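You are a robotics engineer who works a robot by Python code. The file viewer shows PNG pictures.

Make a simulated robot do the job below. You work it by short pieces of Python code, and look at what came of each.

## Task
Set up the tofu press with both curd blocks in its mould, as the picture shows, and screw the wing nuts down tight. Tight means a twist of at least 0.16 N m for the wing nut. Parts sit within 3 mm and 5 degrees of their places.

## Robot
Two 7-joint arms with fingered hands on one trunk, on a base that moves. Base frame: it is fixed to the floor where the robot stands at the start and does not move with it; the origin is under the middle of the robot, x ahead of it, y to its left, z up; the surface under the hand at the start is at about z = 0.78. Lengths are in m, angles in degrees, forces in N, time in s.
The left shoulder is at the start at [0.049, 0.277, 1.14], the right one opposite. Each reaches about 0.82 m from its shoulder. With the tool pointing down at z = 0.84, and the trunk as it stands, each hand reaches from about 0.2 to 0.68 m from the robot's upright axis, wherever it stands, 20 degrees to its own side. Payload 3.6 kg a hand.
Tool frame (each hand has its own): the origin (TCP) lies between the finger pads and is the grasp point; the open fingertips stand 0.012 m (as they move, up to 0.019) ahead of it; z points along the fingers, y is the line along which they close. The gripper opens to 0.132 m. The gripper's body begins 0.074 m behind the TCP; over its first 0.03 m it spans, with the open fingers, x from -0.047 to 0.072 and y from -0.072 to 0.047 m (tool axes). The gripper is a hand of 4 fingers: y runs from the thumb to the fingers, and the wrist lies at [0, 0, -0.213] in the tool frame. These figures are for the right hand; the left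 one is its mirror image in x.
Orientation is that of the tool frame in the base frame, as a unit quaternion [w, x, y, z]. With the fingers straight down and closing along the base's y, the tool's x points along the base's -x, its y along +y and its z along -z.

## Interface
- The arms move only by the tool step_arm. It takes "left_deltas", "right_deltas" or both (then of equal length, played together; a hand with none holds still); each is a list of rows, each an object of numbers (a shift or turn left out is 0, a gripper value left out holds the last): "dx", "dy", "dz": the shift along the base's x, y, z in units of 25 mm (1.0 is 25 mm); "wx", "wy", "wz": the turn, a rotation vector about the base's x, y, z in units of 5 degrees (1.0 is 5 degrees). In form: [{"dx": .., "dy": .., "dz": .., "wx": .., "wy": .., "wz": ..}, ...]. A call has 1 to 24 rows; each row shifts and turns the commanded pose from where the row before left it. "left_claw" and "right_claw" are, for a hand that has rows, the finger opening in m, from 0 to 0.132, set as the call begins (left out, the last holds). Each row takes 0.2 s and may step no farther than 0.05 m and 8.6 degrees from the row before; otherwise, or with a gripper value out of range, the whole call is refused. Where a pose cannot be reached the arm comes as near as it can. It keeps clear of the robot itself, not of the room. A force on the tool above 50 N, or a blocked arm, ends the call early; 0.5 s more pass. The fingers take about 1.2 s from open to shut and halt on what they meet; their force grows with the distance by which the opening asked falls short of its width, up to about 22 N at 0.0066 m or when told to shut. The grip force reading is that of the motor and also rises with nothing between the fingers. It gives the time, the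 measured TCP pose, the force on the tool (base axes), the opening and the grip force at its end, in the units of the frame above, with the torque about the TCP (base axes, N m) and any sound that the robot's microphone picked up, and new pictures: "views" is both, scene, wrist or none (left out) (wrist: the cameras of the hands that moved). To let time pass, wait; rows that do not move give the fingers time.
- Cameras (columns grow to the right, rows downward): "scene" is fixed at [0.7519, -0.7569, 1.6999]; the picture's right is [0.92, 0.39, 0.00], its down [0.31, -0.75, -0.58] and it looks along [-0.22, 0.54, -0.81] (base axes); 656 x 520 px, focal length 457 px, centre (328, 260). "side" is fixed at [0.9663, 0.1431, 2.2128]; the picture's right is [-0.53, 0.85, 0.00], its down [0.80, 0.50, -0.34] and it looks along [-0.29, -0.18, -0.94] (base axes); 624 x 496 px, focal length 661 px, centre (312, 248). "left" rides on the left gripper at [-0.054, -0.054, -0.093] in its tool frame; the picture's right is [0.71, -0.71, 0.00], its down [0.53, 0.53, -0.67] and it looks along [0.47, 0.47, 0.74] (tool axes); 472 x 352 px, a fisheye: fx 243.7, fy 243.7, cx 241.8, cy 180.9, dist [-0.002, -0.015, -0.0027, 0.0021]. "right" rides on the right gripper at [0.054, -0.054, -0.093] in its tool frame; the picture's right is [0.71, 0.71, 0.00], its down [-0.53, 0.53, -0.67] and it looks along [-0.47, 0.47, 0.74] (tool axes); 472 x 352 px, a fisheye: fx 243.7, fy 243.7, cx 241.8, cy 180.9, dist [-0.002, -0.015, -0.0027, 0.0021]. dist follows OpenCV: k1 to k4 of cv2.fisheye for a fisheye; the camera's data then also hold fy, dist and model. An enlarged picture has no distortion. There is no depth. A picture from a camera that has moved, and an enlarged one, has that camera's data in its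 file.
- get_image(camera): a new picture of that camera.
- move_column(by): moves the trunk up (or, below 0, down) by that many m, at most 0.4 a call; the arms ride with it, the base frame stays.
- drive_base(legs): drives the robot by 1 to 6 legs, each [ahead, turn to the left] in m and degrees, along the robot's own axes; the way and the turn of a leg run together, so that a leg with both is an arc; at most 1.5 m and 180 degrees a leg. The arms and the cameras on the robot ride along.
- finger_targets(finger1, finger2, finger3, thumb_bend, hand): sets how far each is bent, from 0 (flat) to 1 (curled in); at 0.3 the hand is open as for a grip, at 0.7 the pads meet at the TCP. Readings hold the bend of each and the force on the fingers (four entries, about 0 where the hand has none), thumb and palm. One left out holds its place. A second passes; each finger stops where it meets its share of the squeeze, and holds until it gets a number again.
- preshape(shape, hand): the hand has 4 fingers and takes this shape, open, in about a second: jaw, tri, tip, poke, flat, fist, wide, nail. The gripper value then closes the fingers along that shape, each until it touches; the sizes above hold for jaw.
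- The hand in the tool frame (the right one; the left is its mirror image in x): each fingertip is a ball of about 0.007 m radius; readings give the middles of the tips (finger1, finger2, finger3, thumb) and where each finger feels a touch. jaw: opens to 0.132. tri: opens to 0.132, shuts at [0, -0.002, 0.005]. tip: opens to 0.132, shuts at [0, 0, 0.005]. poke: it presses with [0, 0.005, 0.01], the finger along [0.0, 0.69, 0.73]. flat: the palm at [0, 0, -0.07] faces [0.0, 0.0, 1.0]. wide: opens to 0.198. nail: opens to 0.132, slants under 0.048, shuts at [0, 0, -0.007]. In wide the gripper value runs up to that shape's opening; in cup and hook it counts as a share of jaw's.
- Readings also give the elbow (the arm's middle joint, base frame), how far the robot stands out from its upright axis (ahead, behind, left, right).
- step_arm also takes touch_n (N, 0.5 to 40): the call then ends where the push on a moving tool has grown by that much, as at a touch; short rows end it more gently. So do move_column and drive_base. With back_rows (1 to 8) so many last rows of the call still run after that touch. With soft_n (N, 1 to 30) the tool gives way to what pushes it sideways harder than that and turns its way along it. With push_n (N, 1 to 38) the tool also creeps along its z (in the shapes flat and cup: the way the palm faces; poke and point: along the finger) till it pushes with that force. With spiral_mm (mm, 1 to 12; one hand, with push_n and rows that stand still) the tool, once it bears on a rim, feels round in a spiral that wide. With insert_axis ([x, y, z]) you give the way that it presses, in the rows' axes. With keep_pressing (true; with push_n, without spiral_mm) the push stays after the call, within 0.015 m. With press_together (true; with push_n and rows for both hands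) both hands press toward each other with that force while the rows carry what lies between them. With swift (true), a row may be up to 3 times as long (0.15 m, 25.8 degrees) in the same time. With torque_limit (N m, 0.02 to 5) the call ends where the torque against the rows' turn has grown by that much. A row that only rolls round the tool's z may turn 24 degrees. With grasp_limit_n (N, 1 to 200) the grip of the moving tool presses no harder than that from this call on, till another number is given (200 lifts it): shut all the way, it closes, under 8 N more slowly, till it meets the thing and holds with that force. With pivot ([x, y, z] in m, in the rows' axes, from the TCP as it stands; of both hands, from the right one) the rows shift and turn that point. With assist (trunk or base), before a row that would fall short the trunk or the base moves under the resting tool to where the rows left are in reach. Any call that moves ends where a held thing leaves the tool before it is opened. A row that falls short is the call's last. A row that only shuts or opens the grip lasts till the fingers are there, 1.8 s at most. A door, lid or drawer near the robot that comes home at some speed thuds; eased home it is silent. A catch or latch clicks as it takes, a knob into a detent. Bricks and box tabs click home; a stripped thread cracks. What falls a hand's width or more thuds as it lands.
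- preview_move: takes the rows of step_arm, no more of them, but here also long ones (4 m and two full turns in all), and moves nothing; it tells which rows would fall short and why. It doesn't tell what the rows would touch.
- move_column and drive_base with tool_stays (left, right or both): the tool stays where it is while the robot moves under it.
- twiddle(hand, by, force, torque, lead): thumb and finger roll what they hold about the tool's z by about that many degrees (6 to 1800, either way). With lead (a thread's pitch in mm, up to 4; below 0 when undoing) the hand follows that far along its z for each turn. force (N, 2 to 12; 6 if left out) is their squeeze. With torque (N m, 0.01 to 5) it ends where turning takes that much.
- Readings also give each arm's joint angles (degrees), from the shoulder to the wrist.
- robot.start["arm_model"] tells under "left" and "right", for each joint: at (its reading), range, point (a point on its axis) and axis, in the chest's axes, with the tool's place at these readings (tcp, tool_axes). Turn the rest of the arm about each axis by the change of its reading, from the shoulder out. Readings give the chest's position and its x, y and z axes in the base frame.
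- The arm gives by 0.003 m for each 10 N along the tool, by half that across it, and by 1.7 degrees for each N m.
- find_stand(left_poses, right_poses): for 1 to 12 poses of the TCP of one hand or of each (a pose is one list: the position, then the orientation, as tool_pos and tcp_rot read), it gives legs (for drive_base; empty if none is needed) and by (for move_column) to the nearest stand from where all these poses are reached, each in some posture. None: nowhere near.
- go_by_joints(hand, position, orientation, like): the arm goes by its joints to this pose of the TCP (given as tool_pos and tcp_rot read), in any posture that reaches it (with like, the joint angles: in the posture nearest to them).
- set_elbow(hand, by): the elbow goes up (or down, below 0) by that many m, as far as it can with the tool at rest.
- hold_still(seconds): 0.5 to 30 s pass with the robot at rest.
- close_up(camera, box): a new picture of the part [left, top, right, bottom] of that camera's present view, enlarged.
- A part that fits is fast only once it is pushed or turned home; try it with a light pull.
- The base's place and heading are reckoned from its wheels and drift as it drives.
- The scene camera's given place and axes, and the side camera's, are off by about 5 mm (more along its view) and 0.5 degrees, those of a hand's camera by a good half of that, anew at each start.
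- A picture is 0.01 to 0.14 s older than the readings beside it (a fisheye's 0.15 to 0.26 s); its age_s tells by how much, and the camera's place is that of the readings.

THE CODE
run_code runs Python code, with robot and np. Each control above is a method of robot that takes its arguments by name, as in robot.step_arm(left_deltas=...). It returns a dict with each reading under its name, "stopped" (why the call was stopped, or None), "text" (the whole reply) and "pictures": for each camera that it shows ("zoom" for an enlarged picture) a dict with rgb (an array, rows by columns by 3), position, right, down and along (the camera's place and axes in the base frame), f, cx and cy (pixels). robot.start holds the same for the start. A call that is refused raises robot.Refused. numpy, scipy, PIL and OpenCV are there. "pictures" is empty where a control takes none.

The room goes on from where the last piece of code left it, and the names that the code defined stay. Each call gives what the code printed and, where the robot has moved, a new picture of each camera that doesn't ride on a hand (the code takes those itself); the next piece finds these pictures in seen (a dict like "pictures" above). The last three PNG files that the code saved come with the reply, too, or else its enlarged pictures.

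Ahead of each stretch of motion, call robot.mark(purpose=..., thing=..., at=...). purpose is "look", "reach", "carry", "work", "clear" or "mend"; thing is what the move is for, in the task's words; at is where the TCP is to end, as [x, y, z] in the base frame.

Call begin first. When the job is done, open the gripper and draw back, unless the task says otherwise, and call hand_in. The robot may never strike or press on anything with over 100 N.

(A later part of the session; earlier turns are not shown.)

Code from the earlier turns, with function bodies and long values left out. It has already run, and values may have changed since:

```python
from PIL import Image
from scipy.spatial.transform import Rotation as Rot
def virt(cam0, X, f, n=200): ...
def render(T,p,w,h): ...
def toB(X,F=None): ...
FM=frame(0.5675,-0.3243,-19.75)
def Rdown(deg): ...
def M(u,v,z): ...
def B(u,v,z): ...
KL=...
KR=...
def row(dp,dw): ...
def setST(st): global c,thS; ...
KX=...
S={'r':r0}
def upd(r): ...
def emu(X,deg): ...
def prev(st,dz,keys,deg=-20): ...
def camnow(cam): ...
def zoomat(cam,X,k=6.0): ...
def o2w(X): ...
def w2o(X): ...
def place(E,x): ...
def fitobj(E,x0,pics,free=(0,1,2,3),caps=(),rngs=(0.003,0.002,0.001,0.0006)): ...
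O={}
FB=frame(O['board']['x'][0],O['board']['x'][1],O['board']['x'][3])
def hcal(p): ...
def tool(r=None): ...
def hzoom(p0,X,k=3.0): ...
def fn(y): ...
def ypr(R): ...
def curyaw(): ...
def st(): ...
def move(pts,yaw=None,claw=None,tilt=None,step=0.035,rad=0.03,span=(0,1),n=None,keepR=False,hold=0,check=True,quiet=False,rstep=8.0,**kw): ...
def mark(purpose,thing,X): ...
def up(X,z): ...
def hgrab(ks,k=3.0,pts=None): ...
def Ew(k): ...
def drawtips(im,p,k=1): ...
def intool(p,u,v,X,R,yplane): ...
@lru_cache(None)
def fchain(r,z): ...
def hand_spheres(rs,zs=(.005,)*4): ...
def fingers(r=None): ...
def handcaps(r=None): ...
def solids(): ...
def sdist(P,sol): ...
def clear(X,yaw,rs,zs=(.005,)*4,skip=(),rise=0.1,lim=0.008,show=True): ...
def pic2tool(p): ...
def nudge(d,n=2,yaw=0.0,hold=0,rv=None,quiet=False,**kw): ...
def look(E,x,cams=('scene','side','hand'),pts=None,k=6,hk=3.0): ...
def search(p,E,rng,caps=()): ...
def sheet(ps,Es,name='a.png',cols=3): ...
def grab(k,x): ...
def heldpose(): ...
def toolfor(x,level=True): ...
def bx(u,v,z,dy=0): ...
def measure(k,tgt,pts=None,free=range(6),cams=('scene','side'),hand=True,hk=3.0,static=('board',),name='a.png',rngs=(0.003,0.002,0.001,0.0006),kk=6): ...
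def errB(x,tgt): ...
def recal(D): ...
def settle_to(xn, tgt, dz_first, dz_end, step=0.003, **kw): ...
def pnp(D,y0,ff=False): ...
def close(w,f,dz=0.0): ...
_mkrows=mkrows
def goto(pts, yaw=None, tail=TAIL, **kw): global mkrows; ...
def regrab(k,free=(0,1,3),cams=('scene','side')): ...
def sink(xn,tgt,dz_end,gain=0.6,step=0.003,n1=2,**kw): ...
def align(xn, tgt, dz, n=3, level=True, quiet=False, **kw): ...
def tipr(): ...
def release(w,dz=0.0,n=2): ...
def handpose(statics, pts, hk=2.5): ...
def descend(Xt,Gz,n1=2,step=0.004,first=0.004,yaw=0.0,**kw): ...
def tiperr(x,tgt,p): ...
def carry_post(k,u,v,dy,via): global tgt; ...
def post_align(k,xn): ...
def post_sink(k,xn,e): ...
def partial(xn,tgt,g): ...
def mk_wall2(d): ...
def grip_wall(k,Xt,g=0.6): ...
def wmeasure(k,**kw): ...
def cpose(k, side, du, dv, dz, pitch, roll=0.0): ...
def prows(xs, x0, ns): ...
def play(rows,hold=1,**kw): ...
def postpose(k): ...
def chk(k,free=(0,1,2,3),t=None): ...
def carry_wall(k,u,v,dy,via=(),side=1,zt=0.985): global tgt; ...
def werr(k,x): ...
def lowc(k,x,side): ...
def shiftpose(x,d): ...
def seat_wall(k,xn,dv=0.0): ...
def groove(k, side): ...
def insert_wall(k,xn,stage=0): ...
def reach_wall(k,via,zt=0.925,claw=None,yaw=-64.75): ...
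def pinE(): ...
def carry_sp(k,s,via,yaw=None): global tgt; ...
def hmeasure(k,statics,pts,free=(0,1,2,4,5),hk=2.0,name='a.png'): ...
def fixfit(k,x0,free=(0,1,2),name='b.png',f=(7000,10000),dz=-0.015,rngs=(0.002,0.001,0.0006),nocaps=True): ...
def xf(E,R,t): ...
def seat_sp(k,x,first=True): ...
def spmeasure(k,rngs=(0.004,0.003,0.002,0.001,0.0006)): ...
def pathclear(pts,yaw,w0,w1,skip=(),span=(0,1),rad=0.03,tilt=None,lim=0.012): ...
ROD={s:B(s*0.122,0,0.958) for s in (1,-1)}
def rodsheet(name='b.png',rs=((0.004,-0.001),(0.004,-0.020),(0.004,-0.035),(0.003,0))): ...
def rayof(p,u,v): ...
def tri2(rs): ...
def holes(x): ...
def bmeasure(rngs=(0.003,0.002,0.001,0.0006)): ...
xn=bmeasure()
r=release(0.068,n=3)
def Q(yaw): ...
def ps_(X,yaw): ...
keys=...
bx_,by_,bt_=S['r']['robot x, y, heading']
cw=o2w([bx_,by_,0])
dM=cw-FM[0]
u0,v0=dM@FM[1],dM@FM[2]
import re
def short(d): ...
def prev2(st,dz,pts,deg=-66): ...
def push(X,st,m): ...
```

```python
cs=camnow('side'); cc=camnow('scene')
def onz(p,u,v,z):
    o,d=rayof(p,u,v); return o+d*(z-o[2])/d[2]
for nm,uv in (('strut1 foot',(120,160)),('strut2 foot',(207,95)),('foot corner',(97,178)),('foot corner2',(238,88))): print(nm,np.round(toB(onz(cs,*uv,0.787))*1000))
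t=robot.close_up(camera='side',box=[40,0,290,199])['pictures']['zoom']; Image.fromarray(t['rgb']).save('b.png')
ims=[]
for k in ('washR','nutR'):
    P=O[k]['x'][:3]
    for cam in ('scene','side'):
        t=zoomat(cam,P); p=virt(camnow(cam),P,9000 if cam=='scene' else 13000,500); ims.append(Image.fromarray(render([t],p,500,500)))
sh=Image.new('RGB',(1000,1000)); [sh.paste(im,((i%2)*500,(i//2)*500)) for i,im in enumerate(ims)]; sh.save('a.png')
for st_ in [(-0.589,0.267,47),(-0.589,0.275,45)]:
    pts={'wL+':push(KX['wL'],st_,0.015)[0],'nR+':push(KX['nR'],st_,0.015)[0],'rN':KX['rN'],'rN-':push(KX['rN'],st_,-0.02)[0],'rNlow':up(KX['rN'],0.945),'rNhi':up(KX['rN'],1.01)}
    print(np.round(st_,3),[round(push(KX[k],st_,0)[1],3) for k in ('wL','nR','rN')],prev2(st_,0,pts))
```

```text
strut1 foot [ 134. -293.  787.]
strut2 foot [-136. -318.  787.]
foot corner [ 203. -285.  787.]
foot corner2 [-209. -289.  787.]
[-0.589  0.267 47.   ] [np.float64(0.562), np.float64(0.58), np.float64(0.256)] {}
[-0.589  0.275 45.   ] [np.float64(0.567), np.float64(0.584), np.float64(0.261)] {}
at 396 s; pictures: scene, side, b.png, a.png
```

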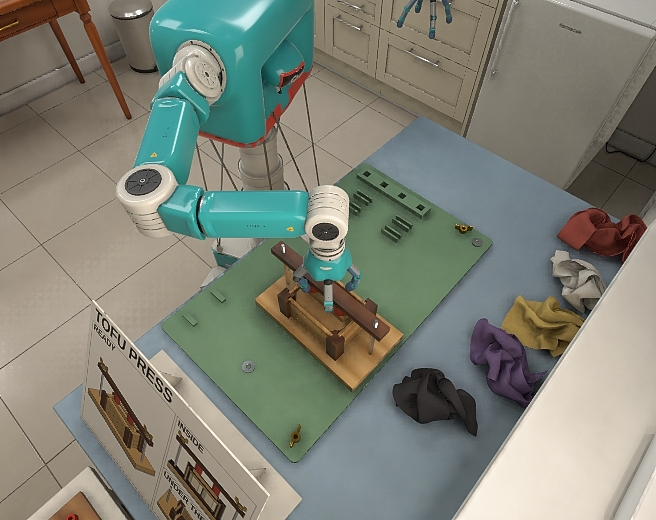

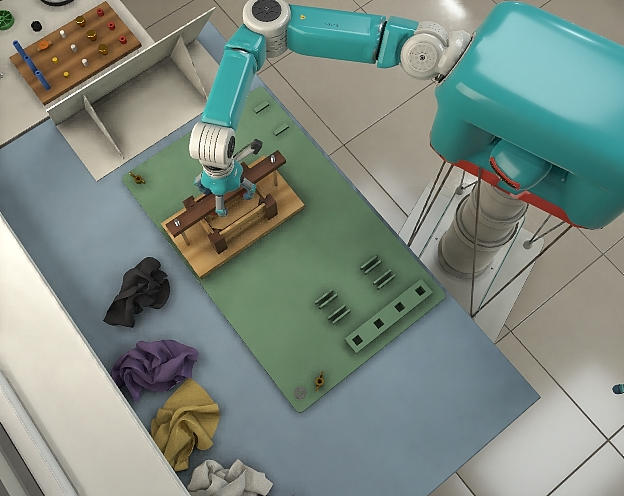

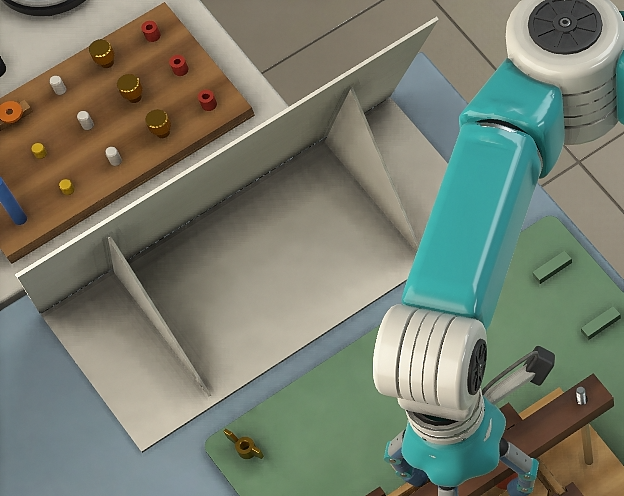

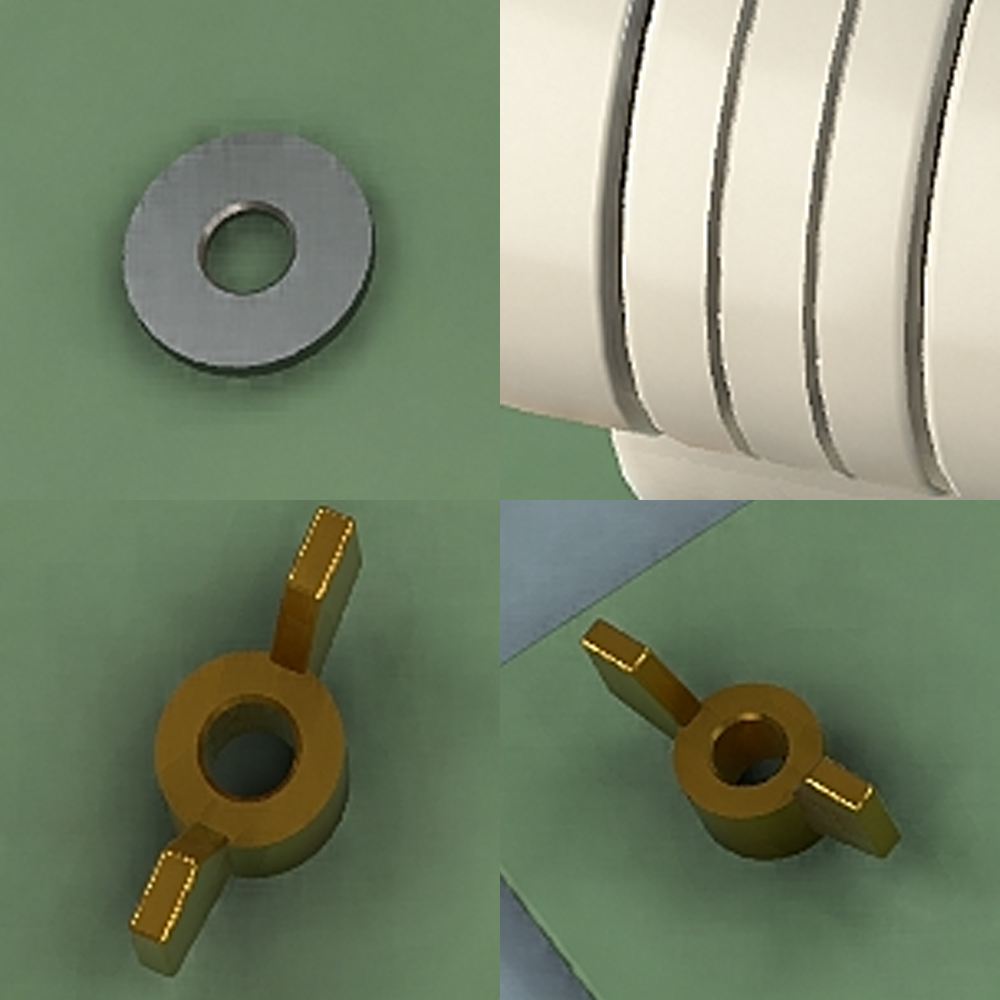

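```python
x=O['washR']['x']; G=up(x[:3],0.794); X0=tool()[0]
pts=[up(X0,0.975),B(-0.02,-0.10,0.965),up(G,0.89),up(G,0.826)]
m=pathclear(pts,-65.9,0.068,0.068,rad=0.025,lim=0.015); assert m>3
mark('reach','washer',G)
goto(pts,yaw=-65.9,rad=0.025,tail=[0.008,0.005,0.003,0.002])
r=upd(robot.preshape(shape='nail',hand='right')); print(r['text'])
```

```text
{'bar': (5.1, 'tip3', 0, 28), 'spL': (10.6, 'tip3', 0, 28), 'spR': (10.9, 'tip4', 0, 28)}
t 399.0 W [ 0.4563 -0.4833  0.827 ] B [ -47.1 -188.2  827. ] ypr [-65.91   0.22   0.13] F [0.1, -0.7, 0.5] T [0.0, 0.01, 0.0] w 0.0676 g 0.1 ff [0.0, 0.1, 0.0, 0.0, 0.0, 0.0] 
   q [12.3, 99.9, -38.9, 82.3, 105.6, -63.2, -34.6] elb [0.2051, -0.4069, 1.1626] base [0.1165, 0.1828, 1.8]
    ["right joints allow a turn about the tool's z of: [200.0, -130.0]"] []
   err [-0.8 -1.5  1. ]
clock: 399.9
left_tool_pos: [0.4888, 0.5892, 0.9974]
left_tcp_rot: [-0.001, -0.275, 0.961, -0.001]
left_wrist_force: [0.5, -0.4, 0.6]
left_wrist_torque: [-0.01, 0.01, 0.02]
left_gripper_width: 0.132
left_grip_force: 0.2
left_shape: jaw
left_bend: [0.3, 0.3, 0.3, 0.3]
left_finger forces: [0.1, 0.0, 0.0, 0.1, 0.0, 0.1]
left_fingertips: [[-0.0729, -0.0003, 0.0049], [-0.0001, 0.0732, 0.0047], [0.0734, 0.0007, 0.0054], [0.0006, -0.0732, 0.0043]]
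left_joint angles: [66.1, 92.1, -52.4, 116.7, -77.2, 92.5, -17.6]
left_elbow: [0.2526, 0.7553, 1.1904]
right_tool_pos: [0.4544, -0.4823, 0.8267]
right_tcp_rot: [-0.001, 0.544, 0.839, 0.002]
right_wrist_force: [-0.2, -1.1, 0.2]
right_wrist_torque: [0.0, 0.0, -0.01]
right_gripper_width: 0.1289
right_grip_force: 0.1
right_shape: nail
right_bend: [0.12, 0.31, 0.11, 0.32]
right_finger forces: [0.1, 0.0, 0.1, 0.1, 0.0, 0.0]
right_fingertips: [[0.0914, -0.0002, -0.0044], [0.0, 0.072, 0.0055], [-0.0915, -0.0002, -0.0053], [0.0001, -0.072, 0.0071]]
right_joint angles: [12.4, 99.9, -38.9, 82.3, 105.6, -63.2, -34.6]
right_elbow: [0.2051, -0.4069, 1.1626]
trunk travel left (down, up): [-0.4, 0.276]
robot x, y, heading: [0.1165, 0.1828, 1.8]
stands out: [0.487, 0.26, 0.64, 0.768]
chest position: [0.1245, 0.1801, 1.1231]
chest axes: [[0.9988, 0.0296, -0.0388], [-0.0296, 0.9996, 0.0], [0.0388, 0.0011, 0.9992]]
stops so far: 1
at 400 s; pictures: scene, side
```

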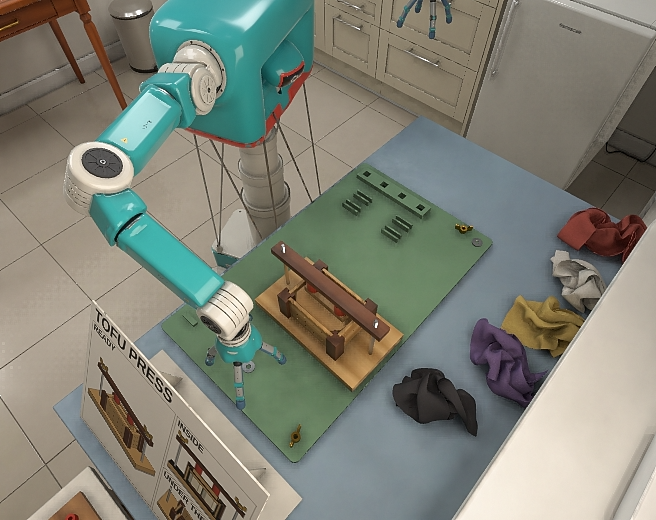

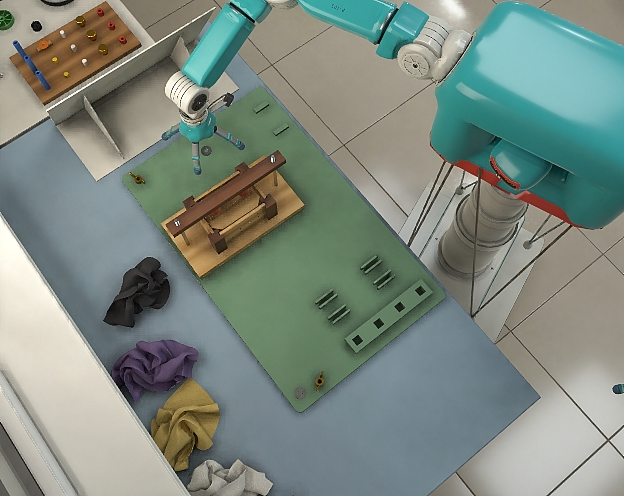

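```python
x=O['washR']['x']; xw=chk('washR',free=(0,1)); O['washR']['x']=xw; G=up(xw[:3],0.808)
Xt,ps,Es=handpose(['washR'],[xw[:3]],hk=3); print('true err',np.round((toB(Xt)-toB(G))*1000,1))
Xm=(Xt+tool()[0])/2; Xm[:2]=G[:2]+0.7*(Xm[:2]-G[:2])
r=descend(Xm,G,n1=2,step=0.003,first=0.006,right_claw=0.036)
print(r['right_fingertips'],r['right_bend'])
Xt,ps,Es=handpose(['washR'],[xw[:3]],hk=3); print('true err',np.round((toB(Xt)-toB(G))*1000,1))
sheet(ps+look(None,xw,cams=('scene','side')),[Es],cols=3)
```

```text
washR B [ -46.16 -186.65  -25.02] [20.92  0.    0.  ] n=140 med=0.14mm in=79%
hand-cam shift [ 0.89  0.48 -1.27] [-0.11 -0.08 -0.  ] n=77 med=0.03mm in=100%
true err [-0.1 -0.6 17.8]
t 402.0 W [ 0.458  -0.4821  0.809 ] B [ -45.9 -186.5  809. ] ypr [-65.91   0.22   0.13] F [-0.1, -0.1, -0.1] T [0.03, 0.0, -0.02] w 0.0417 g 0.0 ff [0.0, 0.0, 0.0, 0.0, 0.0, 0.0] 
   q [12.6, 97.3, -39.4, 81.1, 103.5, -62.5, -34.2] elb [0.2054, -0.4088, 1.1484] base [0.1165, 0.1828, 1.8]
    ["right joints allow a turn about the tool's z of: [200.0, -130.0]"] []
   err [0.2 0.2 1. ] tips [96.4 22.4 93.9 30.1]
[[0.0964, -0.0002, -0.0101], [0.0007, 0.0224, -0.0083], [-0.0939, -0.0004, -0.0085], [-0.0005, -0.0301, -0.0035]] [0.05, 0.66, 0.07, 0.5]
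hand-cam shift [ 0.72 -1.24 -2.3 ] [-0.11 -0.05  0.  ] n=77 med=0.02mm in=100%
true err [ 1.3 -0.7 -1.3]
at 402 s; pictures: scene, side, a.png
```

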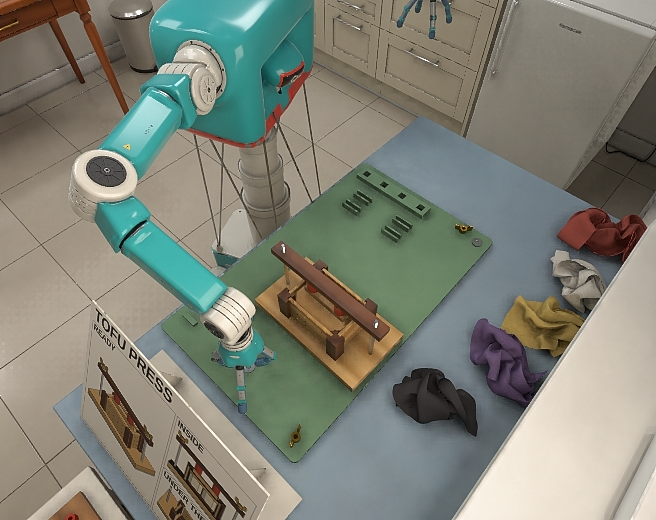

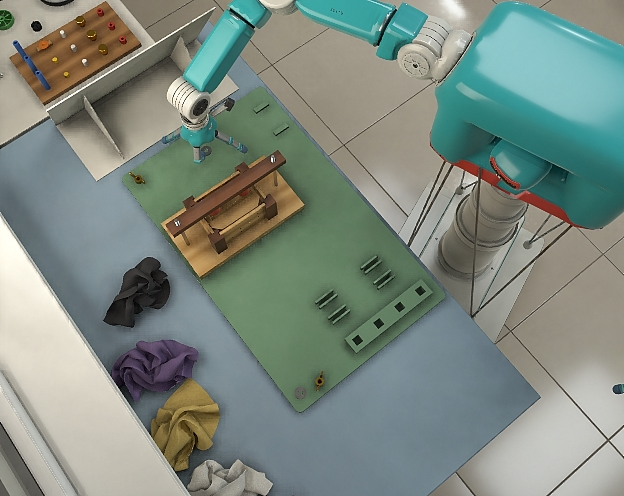

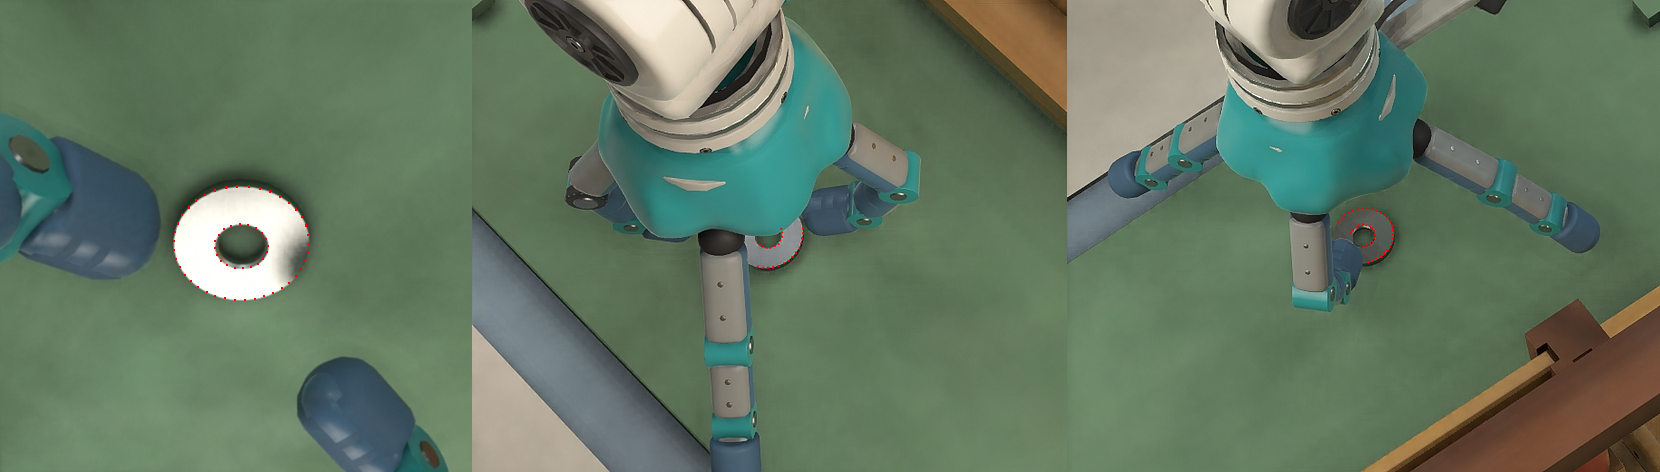

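```python
G=up(xw[:3],0.7935)
Xm=(Xt+tool()[0])/2; Xm[:2]=G[:2]+0.6*(Xm[:2]-G[:2])
r=descend(Xm,G,n1=2,step=0.003,first=0.006,touch_n=2.5)
print(r['right_fingertips'],r['right_bend'])
Xt,ps,Es=handpose(['washR'],[xw[:3]],hk=3); print('true err',np.round((toB(Xt)-toB(G))*1000,1))
sheet(ps+look(None,xw,cams=('scene','side')),[Es],cols=3)
```

```text
t 403.4 W [ 0.456  -0.4809  0.7938] B [ -48.2 -186.1  793.8] ypr [-65.91   0.22   0.13] F [-0.6, 0.3, 0.2] T [0.0, -0.03, -0.01] w 0.0365 g 0.0 ff [0.0, 0.0, 0.0, 0.0, 0.0, 0.1] 
   q [12.6, 95.6, -39.9, 80.3, 102.2, -61.8, -34.0] elb [0.2055, -0.411, 1.1394] base [0.1165, 0.1828, 1.8]
    ["right joints allow a turn about the tool's z of: [200.0, -140.0]"] []
   err [-2.1  0.6  0.3] tips [95.8 25.  93.8 24.9]
[[0.0958, -0.0006, -0.0078], [0.0005, 0.025, -0.0074], [-0.0938, 0.0004, -0.0071], [0.0001, -0.0249, -0.0073]] [0.06, 0.63, 0.07, 0.53]
hand-cam shift [ 1.45  0.7  -0.04] [-0.08 -0.18  0.  ] n=77 med=0.02mm in=100%
true err [-1.   1.8  0.2]
at 403 s; pictures: scene, side, a.png
```

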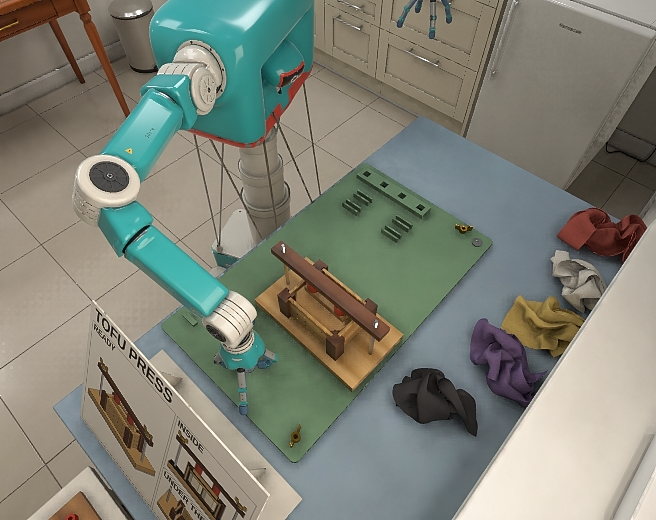

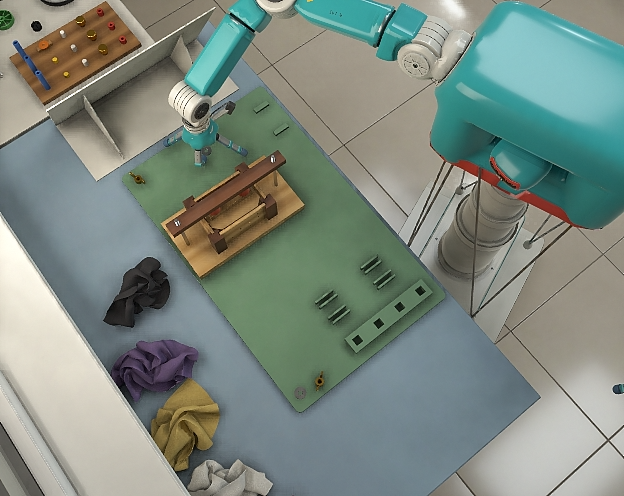

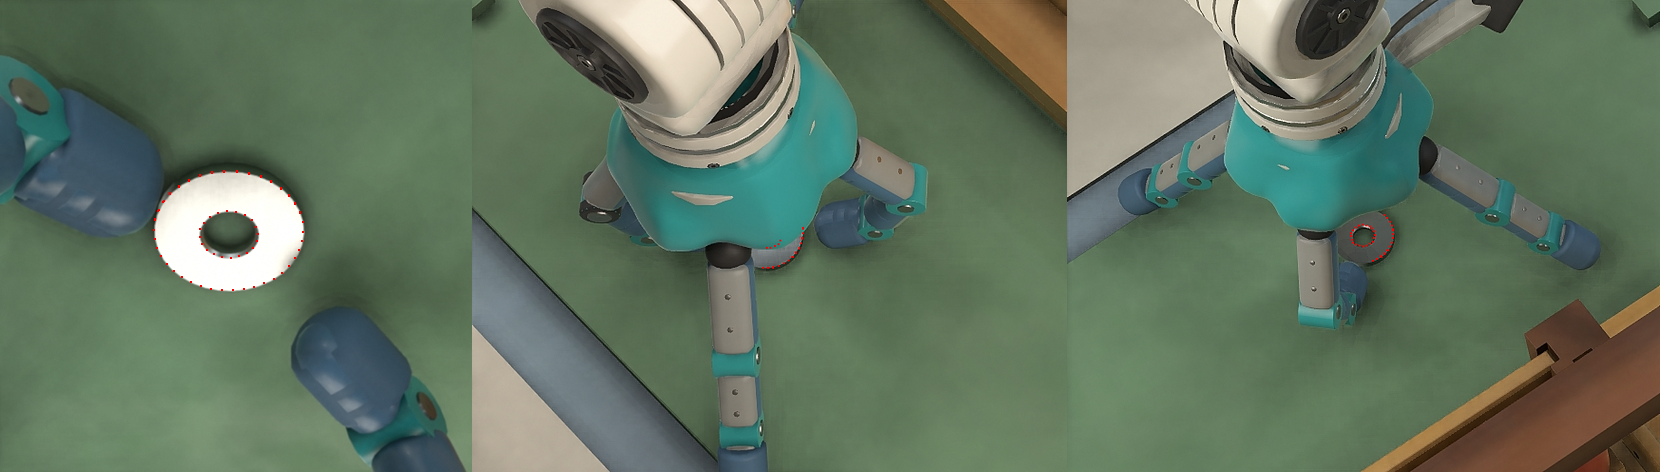

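```python
d=0.0012*FB[1]-0.001*FB[2]
mark('reach','washer',up(xw[:3],0.7895))
r=play([row(d+[0,0,-0.001],[0,0,0])],hold=0)
Xt,ps,Es=handpose(['washR'],[xw[:3]],hk=3); e=toB(Xt)-toB(G); print('true err',np.round(e*1000,1))
if abs(e[:2]@[-0.707,0.707])<0.0015:
    r=play([{'dx':0.0}]*3,hold=0,push_n=3); print(r['right_fingertips'])
    r=play([{'dx':0.0}]*4,hold=0,push_n=3,right_claw=0.0,grasp_limit_n=5); print(r['right_fingertips'])
    h0,hp=hgrab(None,3,[xw[:3]]); sheet([hcal(p) for p in hp]+look(None,xw,cams=('scene','side')),[Es],cols=3)
```

```text
t 403.9 W [ 0.4594 -0.483   0.7937] B [ -44.3 -186.8  793.7] ypr [-65.91   0.22   0.13] F [-0.5, -0.4, -0.6] T [0.0, -0.02, -0.01] w 0.0365 g 0.0 ff [0.0, 0.0, 0.0, 0.0, 0.0, 0.1] 
   q [12.8, 95.1, -39.9, 79.7, 102.0, -61.9, -34.3] elb [0.2065, -0.4069, 1.1371] base [0.1165, 0.1828, 1.8]
    ["right joints allow a turn about the tool's z of: [200.0, -130.0]"] []
hand-cam shift [0.09 1.02 0.44] [-0.1 -0.1 -0. ] n=71 med=0.03mm in=100%
true err [1.6 0.8 0.6]
t 404.9 W [ 0.4586 -0.4813  0.789 ] B [ -45.7 -185.5  789. ] ypr [-65.91   0.22   0.13] F [0.1, 0.1, -0.6] T [0.03, -0.02, 0.01] w 0.0365 g 0.1 ff [0.0, 0.0, 0.0, 0.1, 0.0, 0.0] 
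   q [12.9, 94.5, -40.1, 79.4, 101.5, -61.8, -34.2] elb [0.2094, -0.4092, 1.1356] base [0.1165, 0.1828, 1.8]
    ["right joints allow a turn about the tool's z of: [200.0, -130.0]"] ['right_mean force: [-0.13, 0.2, 0.03]']
[[0.0958, -0.0006, -0.0078], [0.0005, 0.025, -0.0074], [-0.0938, 0.0004, -0.0071], [0.0001, -0.0249, -0.0073]]
t 407.1 W [ 0.4587 -0.4832  0.791 ] B [ -44.9 -187.3  791. ] ypr [-65.75  -0.1    0.06] F [1.0, -0.9, 3.9] T [-0.09, -0.04, -0.02] w 0.0183 g 4.7 ff [1.5, 4.9, 2.4, 0.0, 4.8, 0.1] 
   q [12.8, 94.7, -40.0, 79.6, 101.4, -61.6, -34.1] elb [0.2075, -0.4085, 1.1358] base [0.1165, 0.1828, 1.8]
    ["right joints allow a turn about the tool's z of: [200.0, -130.0]"] ['right_mean force: [0.44, -0.43, 3.63]', 'right_touch: [[0.0892, -0.0002, 0.0017], [-0.0014, 0.0111, -0.0002], [-0.0883, -0.0005, 0.0025], [0.0016, -0.012, -0.0009]]']
[[0.0891, -0.0004, -0.0034], [-0.0001, 0.0149, -0.006], [-0.0884, -0.0003, -0.0027], [-0.0001, -0.0171, -0.0071]]
at 407 s; pictures: scene, side, a.png
```

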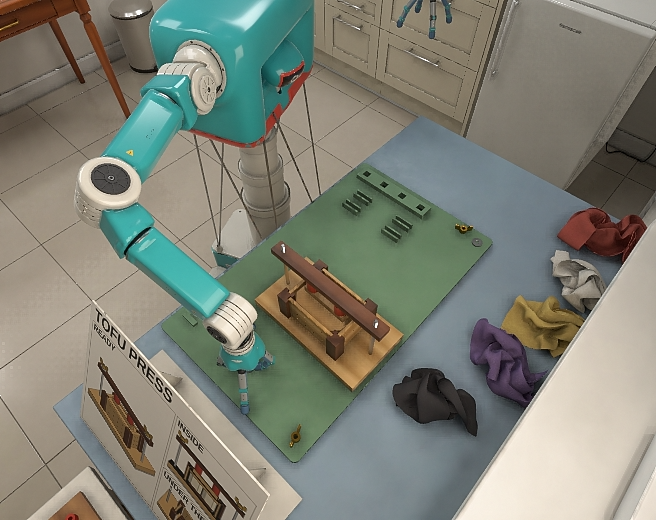

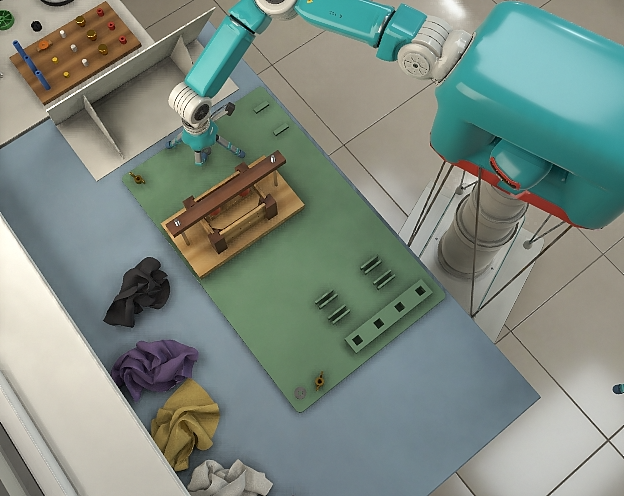

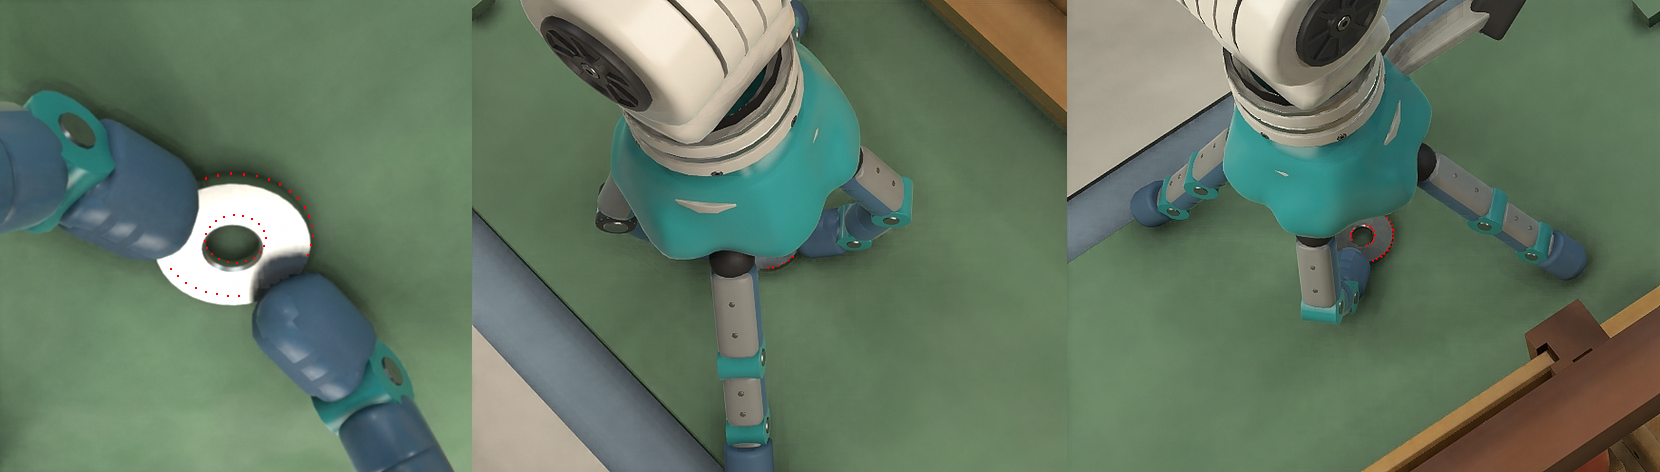

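```python
mark('carry','washer',up(ROD[-1],0.945))
r=play([row([0,0,0.008],[0,0,0])]*3,hold=0); print(r['right_fingertips'])
X=tool()[0]; x0=np.r_[X+[0,0,0.001],0,0,0]
h0,hp=hgrab(None,3,[X]); hp=[hcal(p) for p in hp]
xh,info=fitobj(O['washR']['E'],x0,hp,free=(0,1,2,4,5)); print(np.round((xh[:3]-X)*1000,2),xh[3:],info)
sheet(hp+look(None,x0,cams=('scene','side')),[place(O['washR']['E'],xh)],cols=3)
```

```text
t 408.1 W [ 0.4582 -0.4811  0.8131] B [ -46.1 -185.5  813.1] ypr [-65.75   0.06   0.1 ] F [0.5, -1.2, -1.3] T [0.01, 0.03, 0.01] w 0.0183 g 4.7 ff [0.0, 5.0, 0.0, 0.0, 4.8, 0.0] 
   q [12.5, 97.8, -38.9, 81.6, 103.4, -62.8, -33.7] elb [0.2034, -0.4087, 1.1485] base [0.1165, 0.1828, 1.8]
    ["right joints allow a turn about the tool's z of: [200.0, -140.0]"] ['right_touch: [-, [-0.0018, 0.0112, -0.0011], -, [0.0022, -0.0132, -0.0006]]']
[[0.0858, -0.0004, -0.001], [-0.0001, 0.0149, -0.006], [-0.0837, -0.0007, 0.0004], [-0.0001, -0.0171, -0.0071]]
[0.61 0.47 3.18] [ 0.      0.6993 -0.3367] n=53 med=0.03mm in=100%
at 408 s; pictures: scene, side, a.png
```

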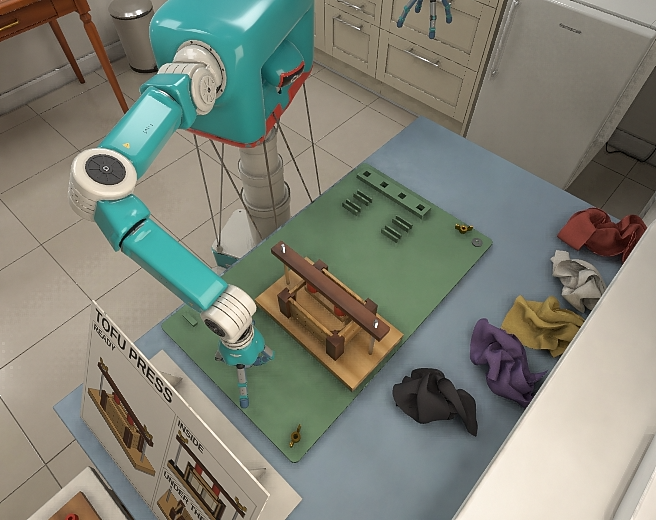

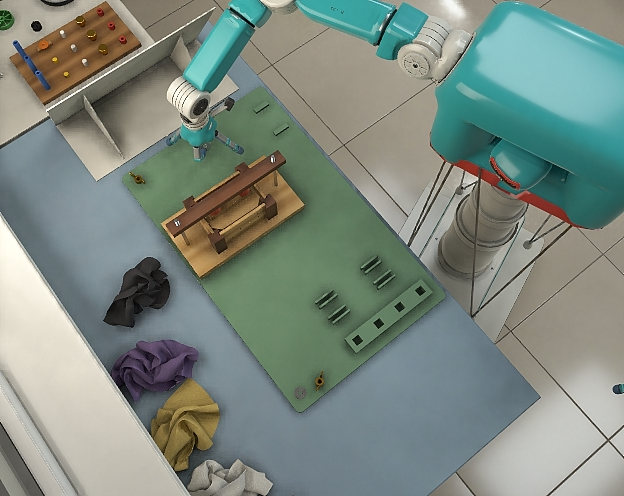

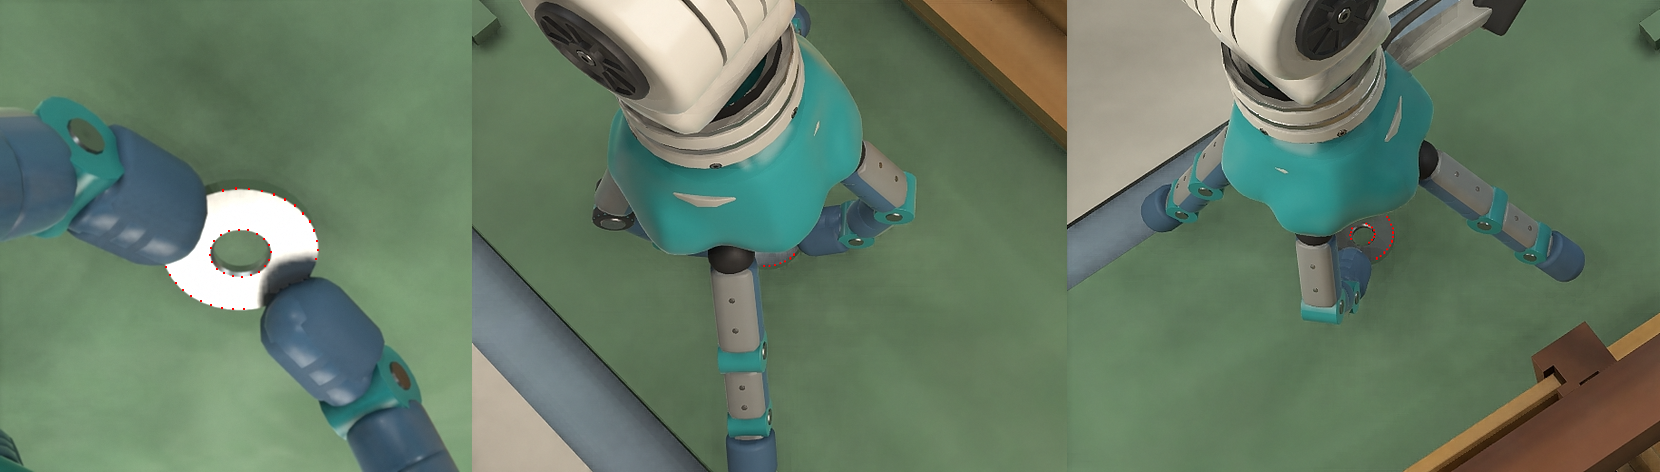

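```python
def pathclear_n(pts,yaw,rs,zs,skip=(),span=(0,1),rad=0.03,lim=0.015):
    rows,_=_mkrows(pts,yaw,None,0.012,4.0,rad,span,None,False); X,R=tool(); out={}; sol=[s for s in solids() if s[0] not in skip]; hs=hand_spheres(rs,zs); ra=np.array([h[1] for h in hs])
    for i,rw in enumerate(rows):
        X=X+np.array([rw.get(a,0) for a in ('dx','dy','dz')])*0.025; R=Rot.from_rotvec(np.radians(5*np.array([rw.get(a,0) for a in ('wx','wy','wz')]))).as_matrix()@R
        C=np.array([X+R@h[0] for h in hs])
        for s in sol:
            d=sdist(C,s)-ra; j=d.argmin()
            if d[j]<lim and d[j]*1000<out.get(s[0],(99,))[0]: out[s[0]]=(round(float(d[j])*1000,1),hs[j][2],i,len(rows))
    print(out); return min([v[0] for v in out.values()]+[99])
xh[3]=curyaw(); grab('washR',xh)
tgt=np.r_[up(ROD[-1],0.9437),curyaw(),0,0]; Xh,yh,T=toolfor(tgt+[0,0,0.0235,0,0,0],False); X0=tool()[0]
pts=[up(X0,0.89),B(-0.075,-0.14,0.985),up(Xh,0.987),Xh]
m=pathclear_n(pts,yh,[0.086,0.016,0.086,0.016],[0,-0.007,0,-0.007],skip=('washR',)); assert m>4
goto(pts,yaw=yh,rad=0.03,step=0.03,tail=[0.006,0.004,0.003,0.002])
xn=hmeasure('washR',['bar','P3','P1'],[tgt[:3]+[0,0,0.01],tgt[:3]+0.04*FB[1]],hk=2.0)
x2=fixfit('washR',xn,dz=-0.005,f=(9000,13000))
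```

```text
{'rod': (10.2, 'tip2', 30, 31)}
t 411.8 W [ 0.4535 -0.2827  0.9638] B [-121.3   -1.8  963.8] ypr [-65.75  -0.1    0.06] F [-0.3, 0.8, -0.7] T [0.04, 0.01, 0.0] w 0.0183 g 5.3 ff [0.0, 5.1, 0.0, 0.1, 5.2, 0.0] 
   q [6.0, 118.4, -12.4, 120.4, 111.5, -69.3, 1.8] elb [0.1924, -0.3776, 1.2656] base [0.1165, 0.1828, 1.8]
    ["right joints allow a turn about the tool's z of: [190.0, -170.0]"] ['right_touch: [-, [-0.0022, 0.0108, -0.0007], -, [0.0021, -0.0122, 0.0008]]']
   err [ 1.4 -1.3 -0.2]
pred du,dv,dz=1.37 -1.27 23.26 mm  dyaw -0.00 pitch 0.54 roll -0.37
in-hand du,dv,dz=-0.98 -1.13 22.97 mm  dyaw -0.00 pitch -0.25 roll 1.09 n=104 med=0.06mm in=97%
cam shift [-1.7  -0.69  0.19] [-0.27 -0.49 -0.21] n=946 med=0.15mm in=75%
RESULT du,dv,dz=-2.35 -2.37 23.14 mm  dyaw -0.00 pitch -0.69 roll 1.42
fixed du,dv,dz=-1.67 -2.58 21.80 mm  dyaw -0.00 pitch -0.69 roll 1.42 n=95 med=0.19mm in=66%
at 412 s; pictures: scene, side, a.png, b.png
```

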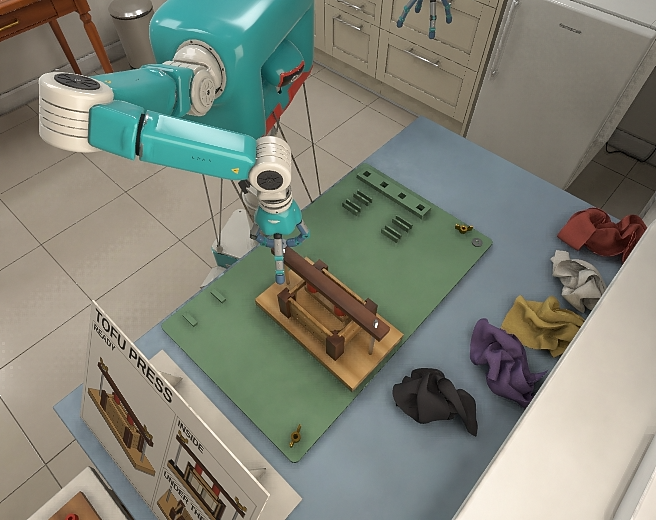

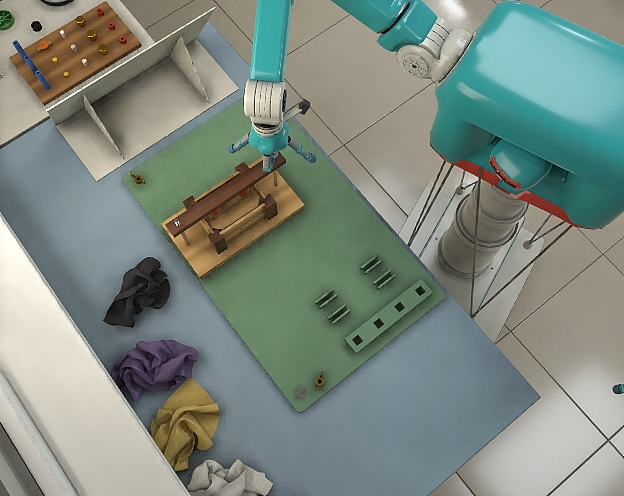

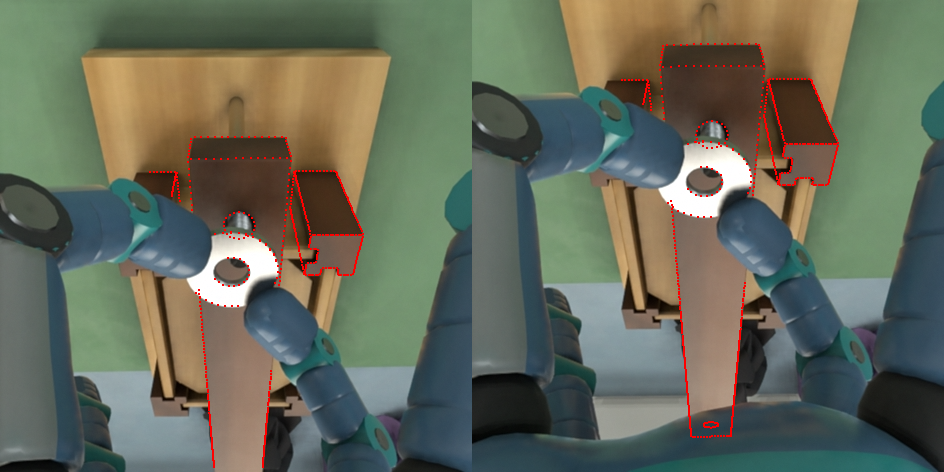

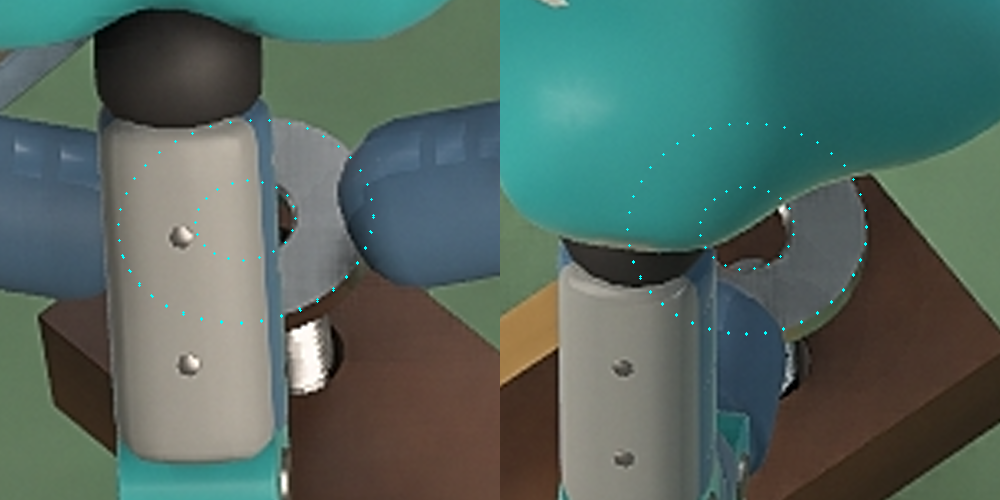

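```python
def wsmeasure(k,statics):
    a=hmeasure(k,statics,[tgt[:3]+[0,0,0.01],tgt[:3]-0.04*np.sign(toB(tgt[:3])[0])*FB[1]],hk=2.0); b=fixfit(k,a,dz=-0.005,f=(9000,13000))
    x=a.copy()
    if np.linalg.norm(a[:3]-b[:3])<0.003: x[:3]=(a[:3]+b[:3])/2
    else: print('DISAGREE')
    grab(k,x); print('USE',errB(x,tgt)); return x
xn[:3]=(xn[:3]+2*x2[:3])/3; grab('washR',xn)
x1=xn.copy(); x1[:2]+=0.85*(tgt[:2]-xn[:2]); x1[2]=tgt[2]+0.0205
r=play(prows([x1],xn,[3])); xn=wsmeasure('washR',['bar','P3','P1'])
if np.linalg.norm(xn[:2]-tgt[:2])<0.001:
    r=sink(xn,tgt,0.008,gain=0.5,step=0.003,touch_n=2); xn=wsmeasure('washR',['bar','P3','P1'])
```

```text
t 413.0 W [ 0.4548 -0.2823  0.9619] B [-120.3   -1.   961.9] ypr [-65.75  -0.1    0.06] F [-0.4, -0.1, 0.7] T [0.0, 0.0, 0.0] w 0.0183 g 5.0 ff [0.0, 5.1, 0.0, 0.0, 5.3, 0.0] 
   q [4.5, 116.4, -9.8, 120.0, 110.1, -71.0, 2.8] elb [0.1911, -0.3809, 1.2585] base [0.1165, 0.1828, 1.8]
    ["right joints allow a turn about the tool's z of: [190.0, -170.0]"] ['right_touch: [-, [-0.0024, 0.0106, -0.0016], -, [0.0018, -0.0137, -0.0004]]']
pred du,dv,dz=-0.82 -1.67 20.35 mm  dyaw -0.00 pitch -0.69 roll 1.42
in-hand du,dv,dz=-0.58 -0.57 20.56 mm  dyaw -0.00 pitch -0.29 roll 1.61 n=97 med=0.05mm in=96%
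cam shift [-0.36 -0.62 -0.19] [-0.25 -0.41 -0.08] n=934 med=0.16mm in=74%
RESULT du,dv,dz=-0.71 -1.27 20.35 mm  dyaw -0.00 pitch -0.68 roll 1.89
fixed du,dv,dz=0.31 -0.56 20.60 mm  dyaw -0.00 pitch -0.68 roll 1.89 n=94 med=0.15mm in=73%
USE du,dv,dz=-0.20 -0.92 20.47 mm  dyaw -0.00 pitch -0.68 roll 1.89
t 414.7 W [ 0.456  -0.2807  0.9481] B [-119.7    0.9  948.1] ypr [-65.75  -0.1    0.06] F [1.0, 0.4, -0.6] T [0.0, 0.0, -0.01] w 0.0177 g 4.8 ff [0.1, 4.5, 0.1, 0.0, 5.0, 0.1] 
   q [1.8, 111.9, -6.5, 120.2, 106.0, -73.4, 4.9] elb [0.197, -0.389, 1.2388] base [0.1165, 0.1828, 1.8]
    ["right joints allow a turn about the tool's z of: [190.0, -180.0]"] ['right_touch: [-, [-0.0015, 0.0105, -0.0016], -, [0.0009, -0.0131, -0.0001]]']
pred du,dv,dz=0.35 1.00 6.67 mm  dyaw -0.00 pitch -0.68 roll 1.89
in-hand du,dv,dz=0.53 1.34 8.03 mm  dyaw -0.00 pitch -0.24 roll 1.59 n=96 med=0.05mm in=93%
cam shift [-1.16 -0.66  0.02] [-0.42 -0.36 -0.2 ] n=938 med=0.16mm in=75%
RESULT du,dv,dz=-0.34 0.33 8.03 mm  dyaw -0.00 pitch -0.77 roll 1.74
fixed du,dv,dz=0.47 0.50 7.36 mm  dyaw -0.00 pitch -0.77 roll 1.74 n=89 med=0.14mm in=70%
USE du,dv,dz=0.07 0.42 7.69 mm  dyaw -0.00 pitch -0.77 roll 1.74
at 415 s; pictures: scene, side, a.png, b.png
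```

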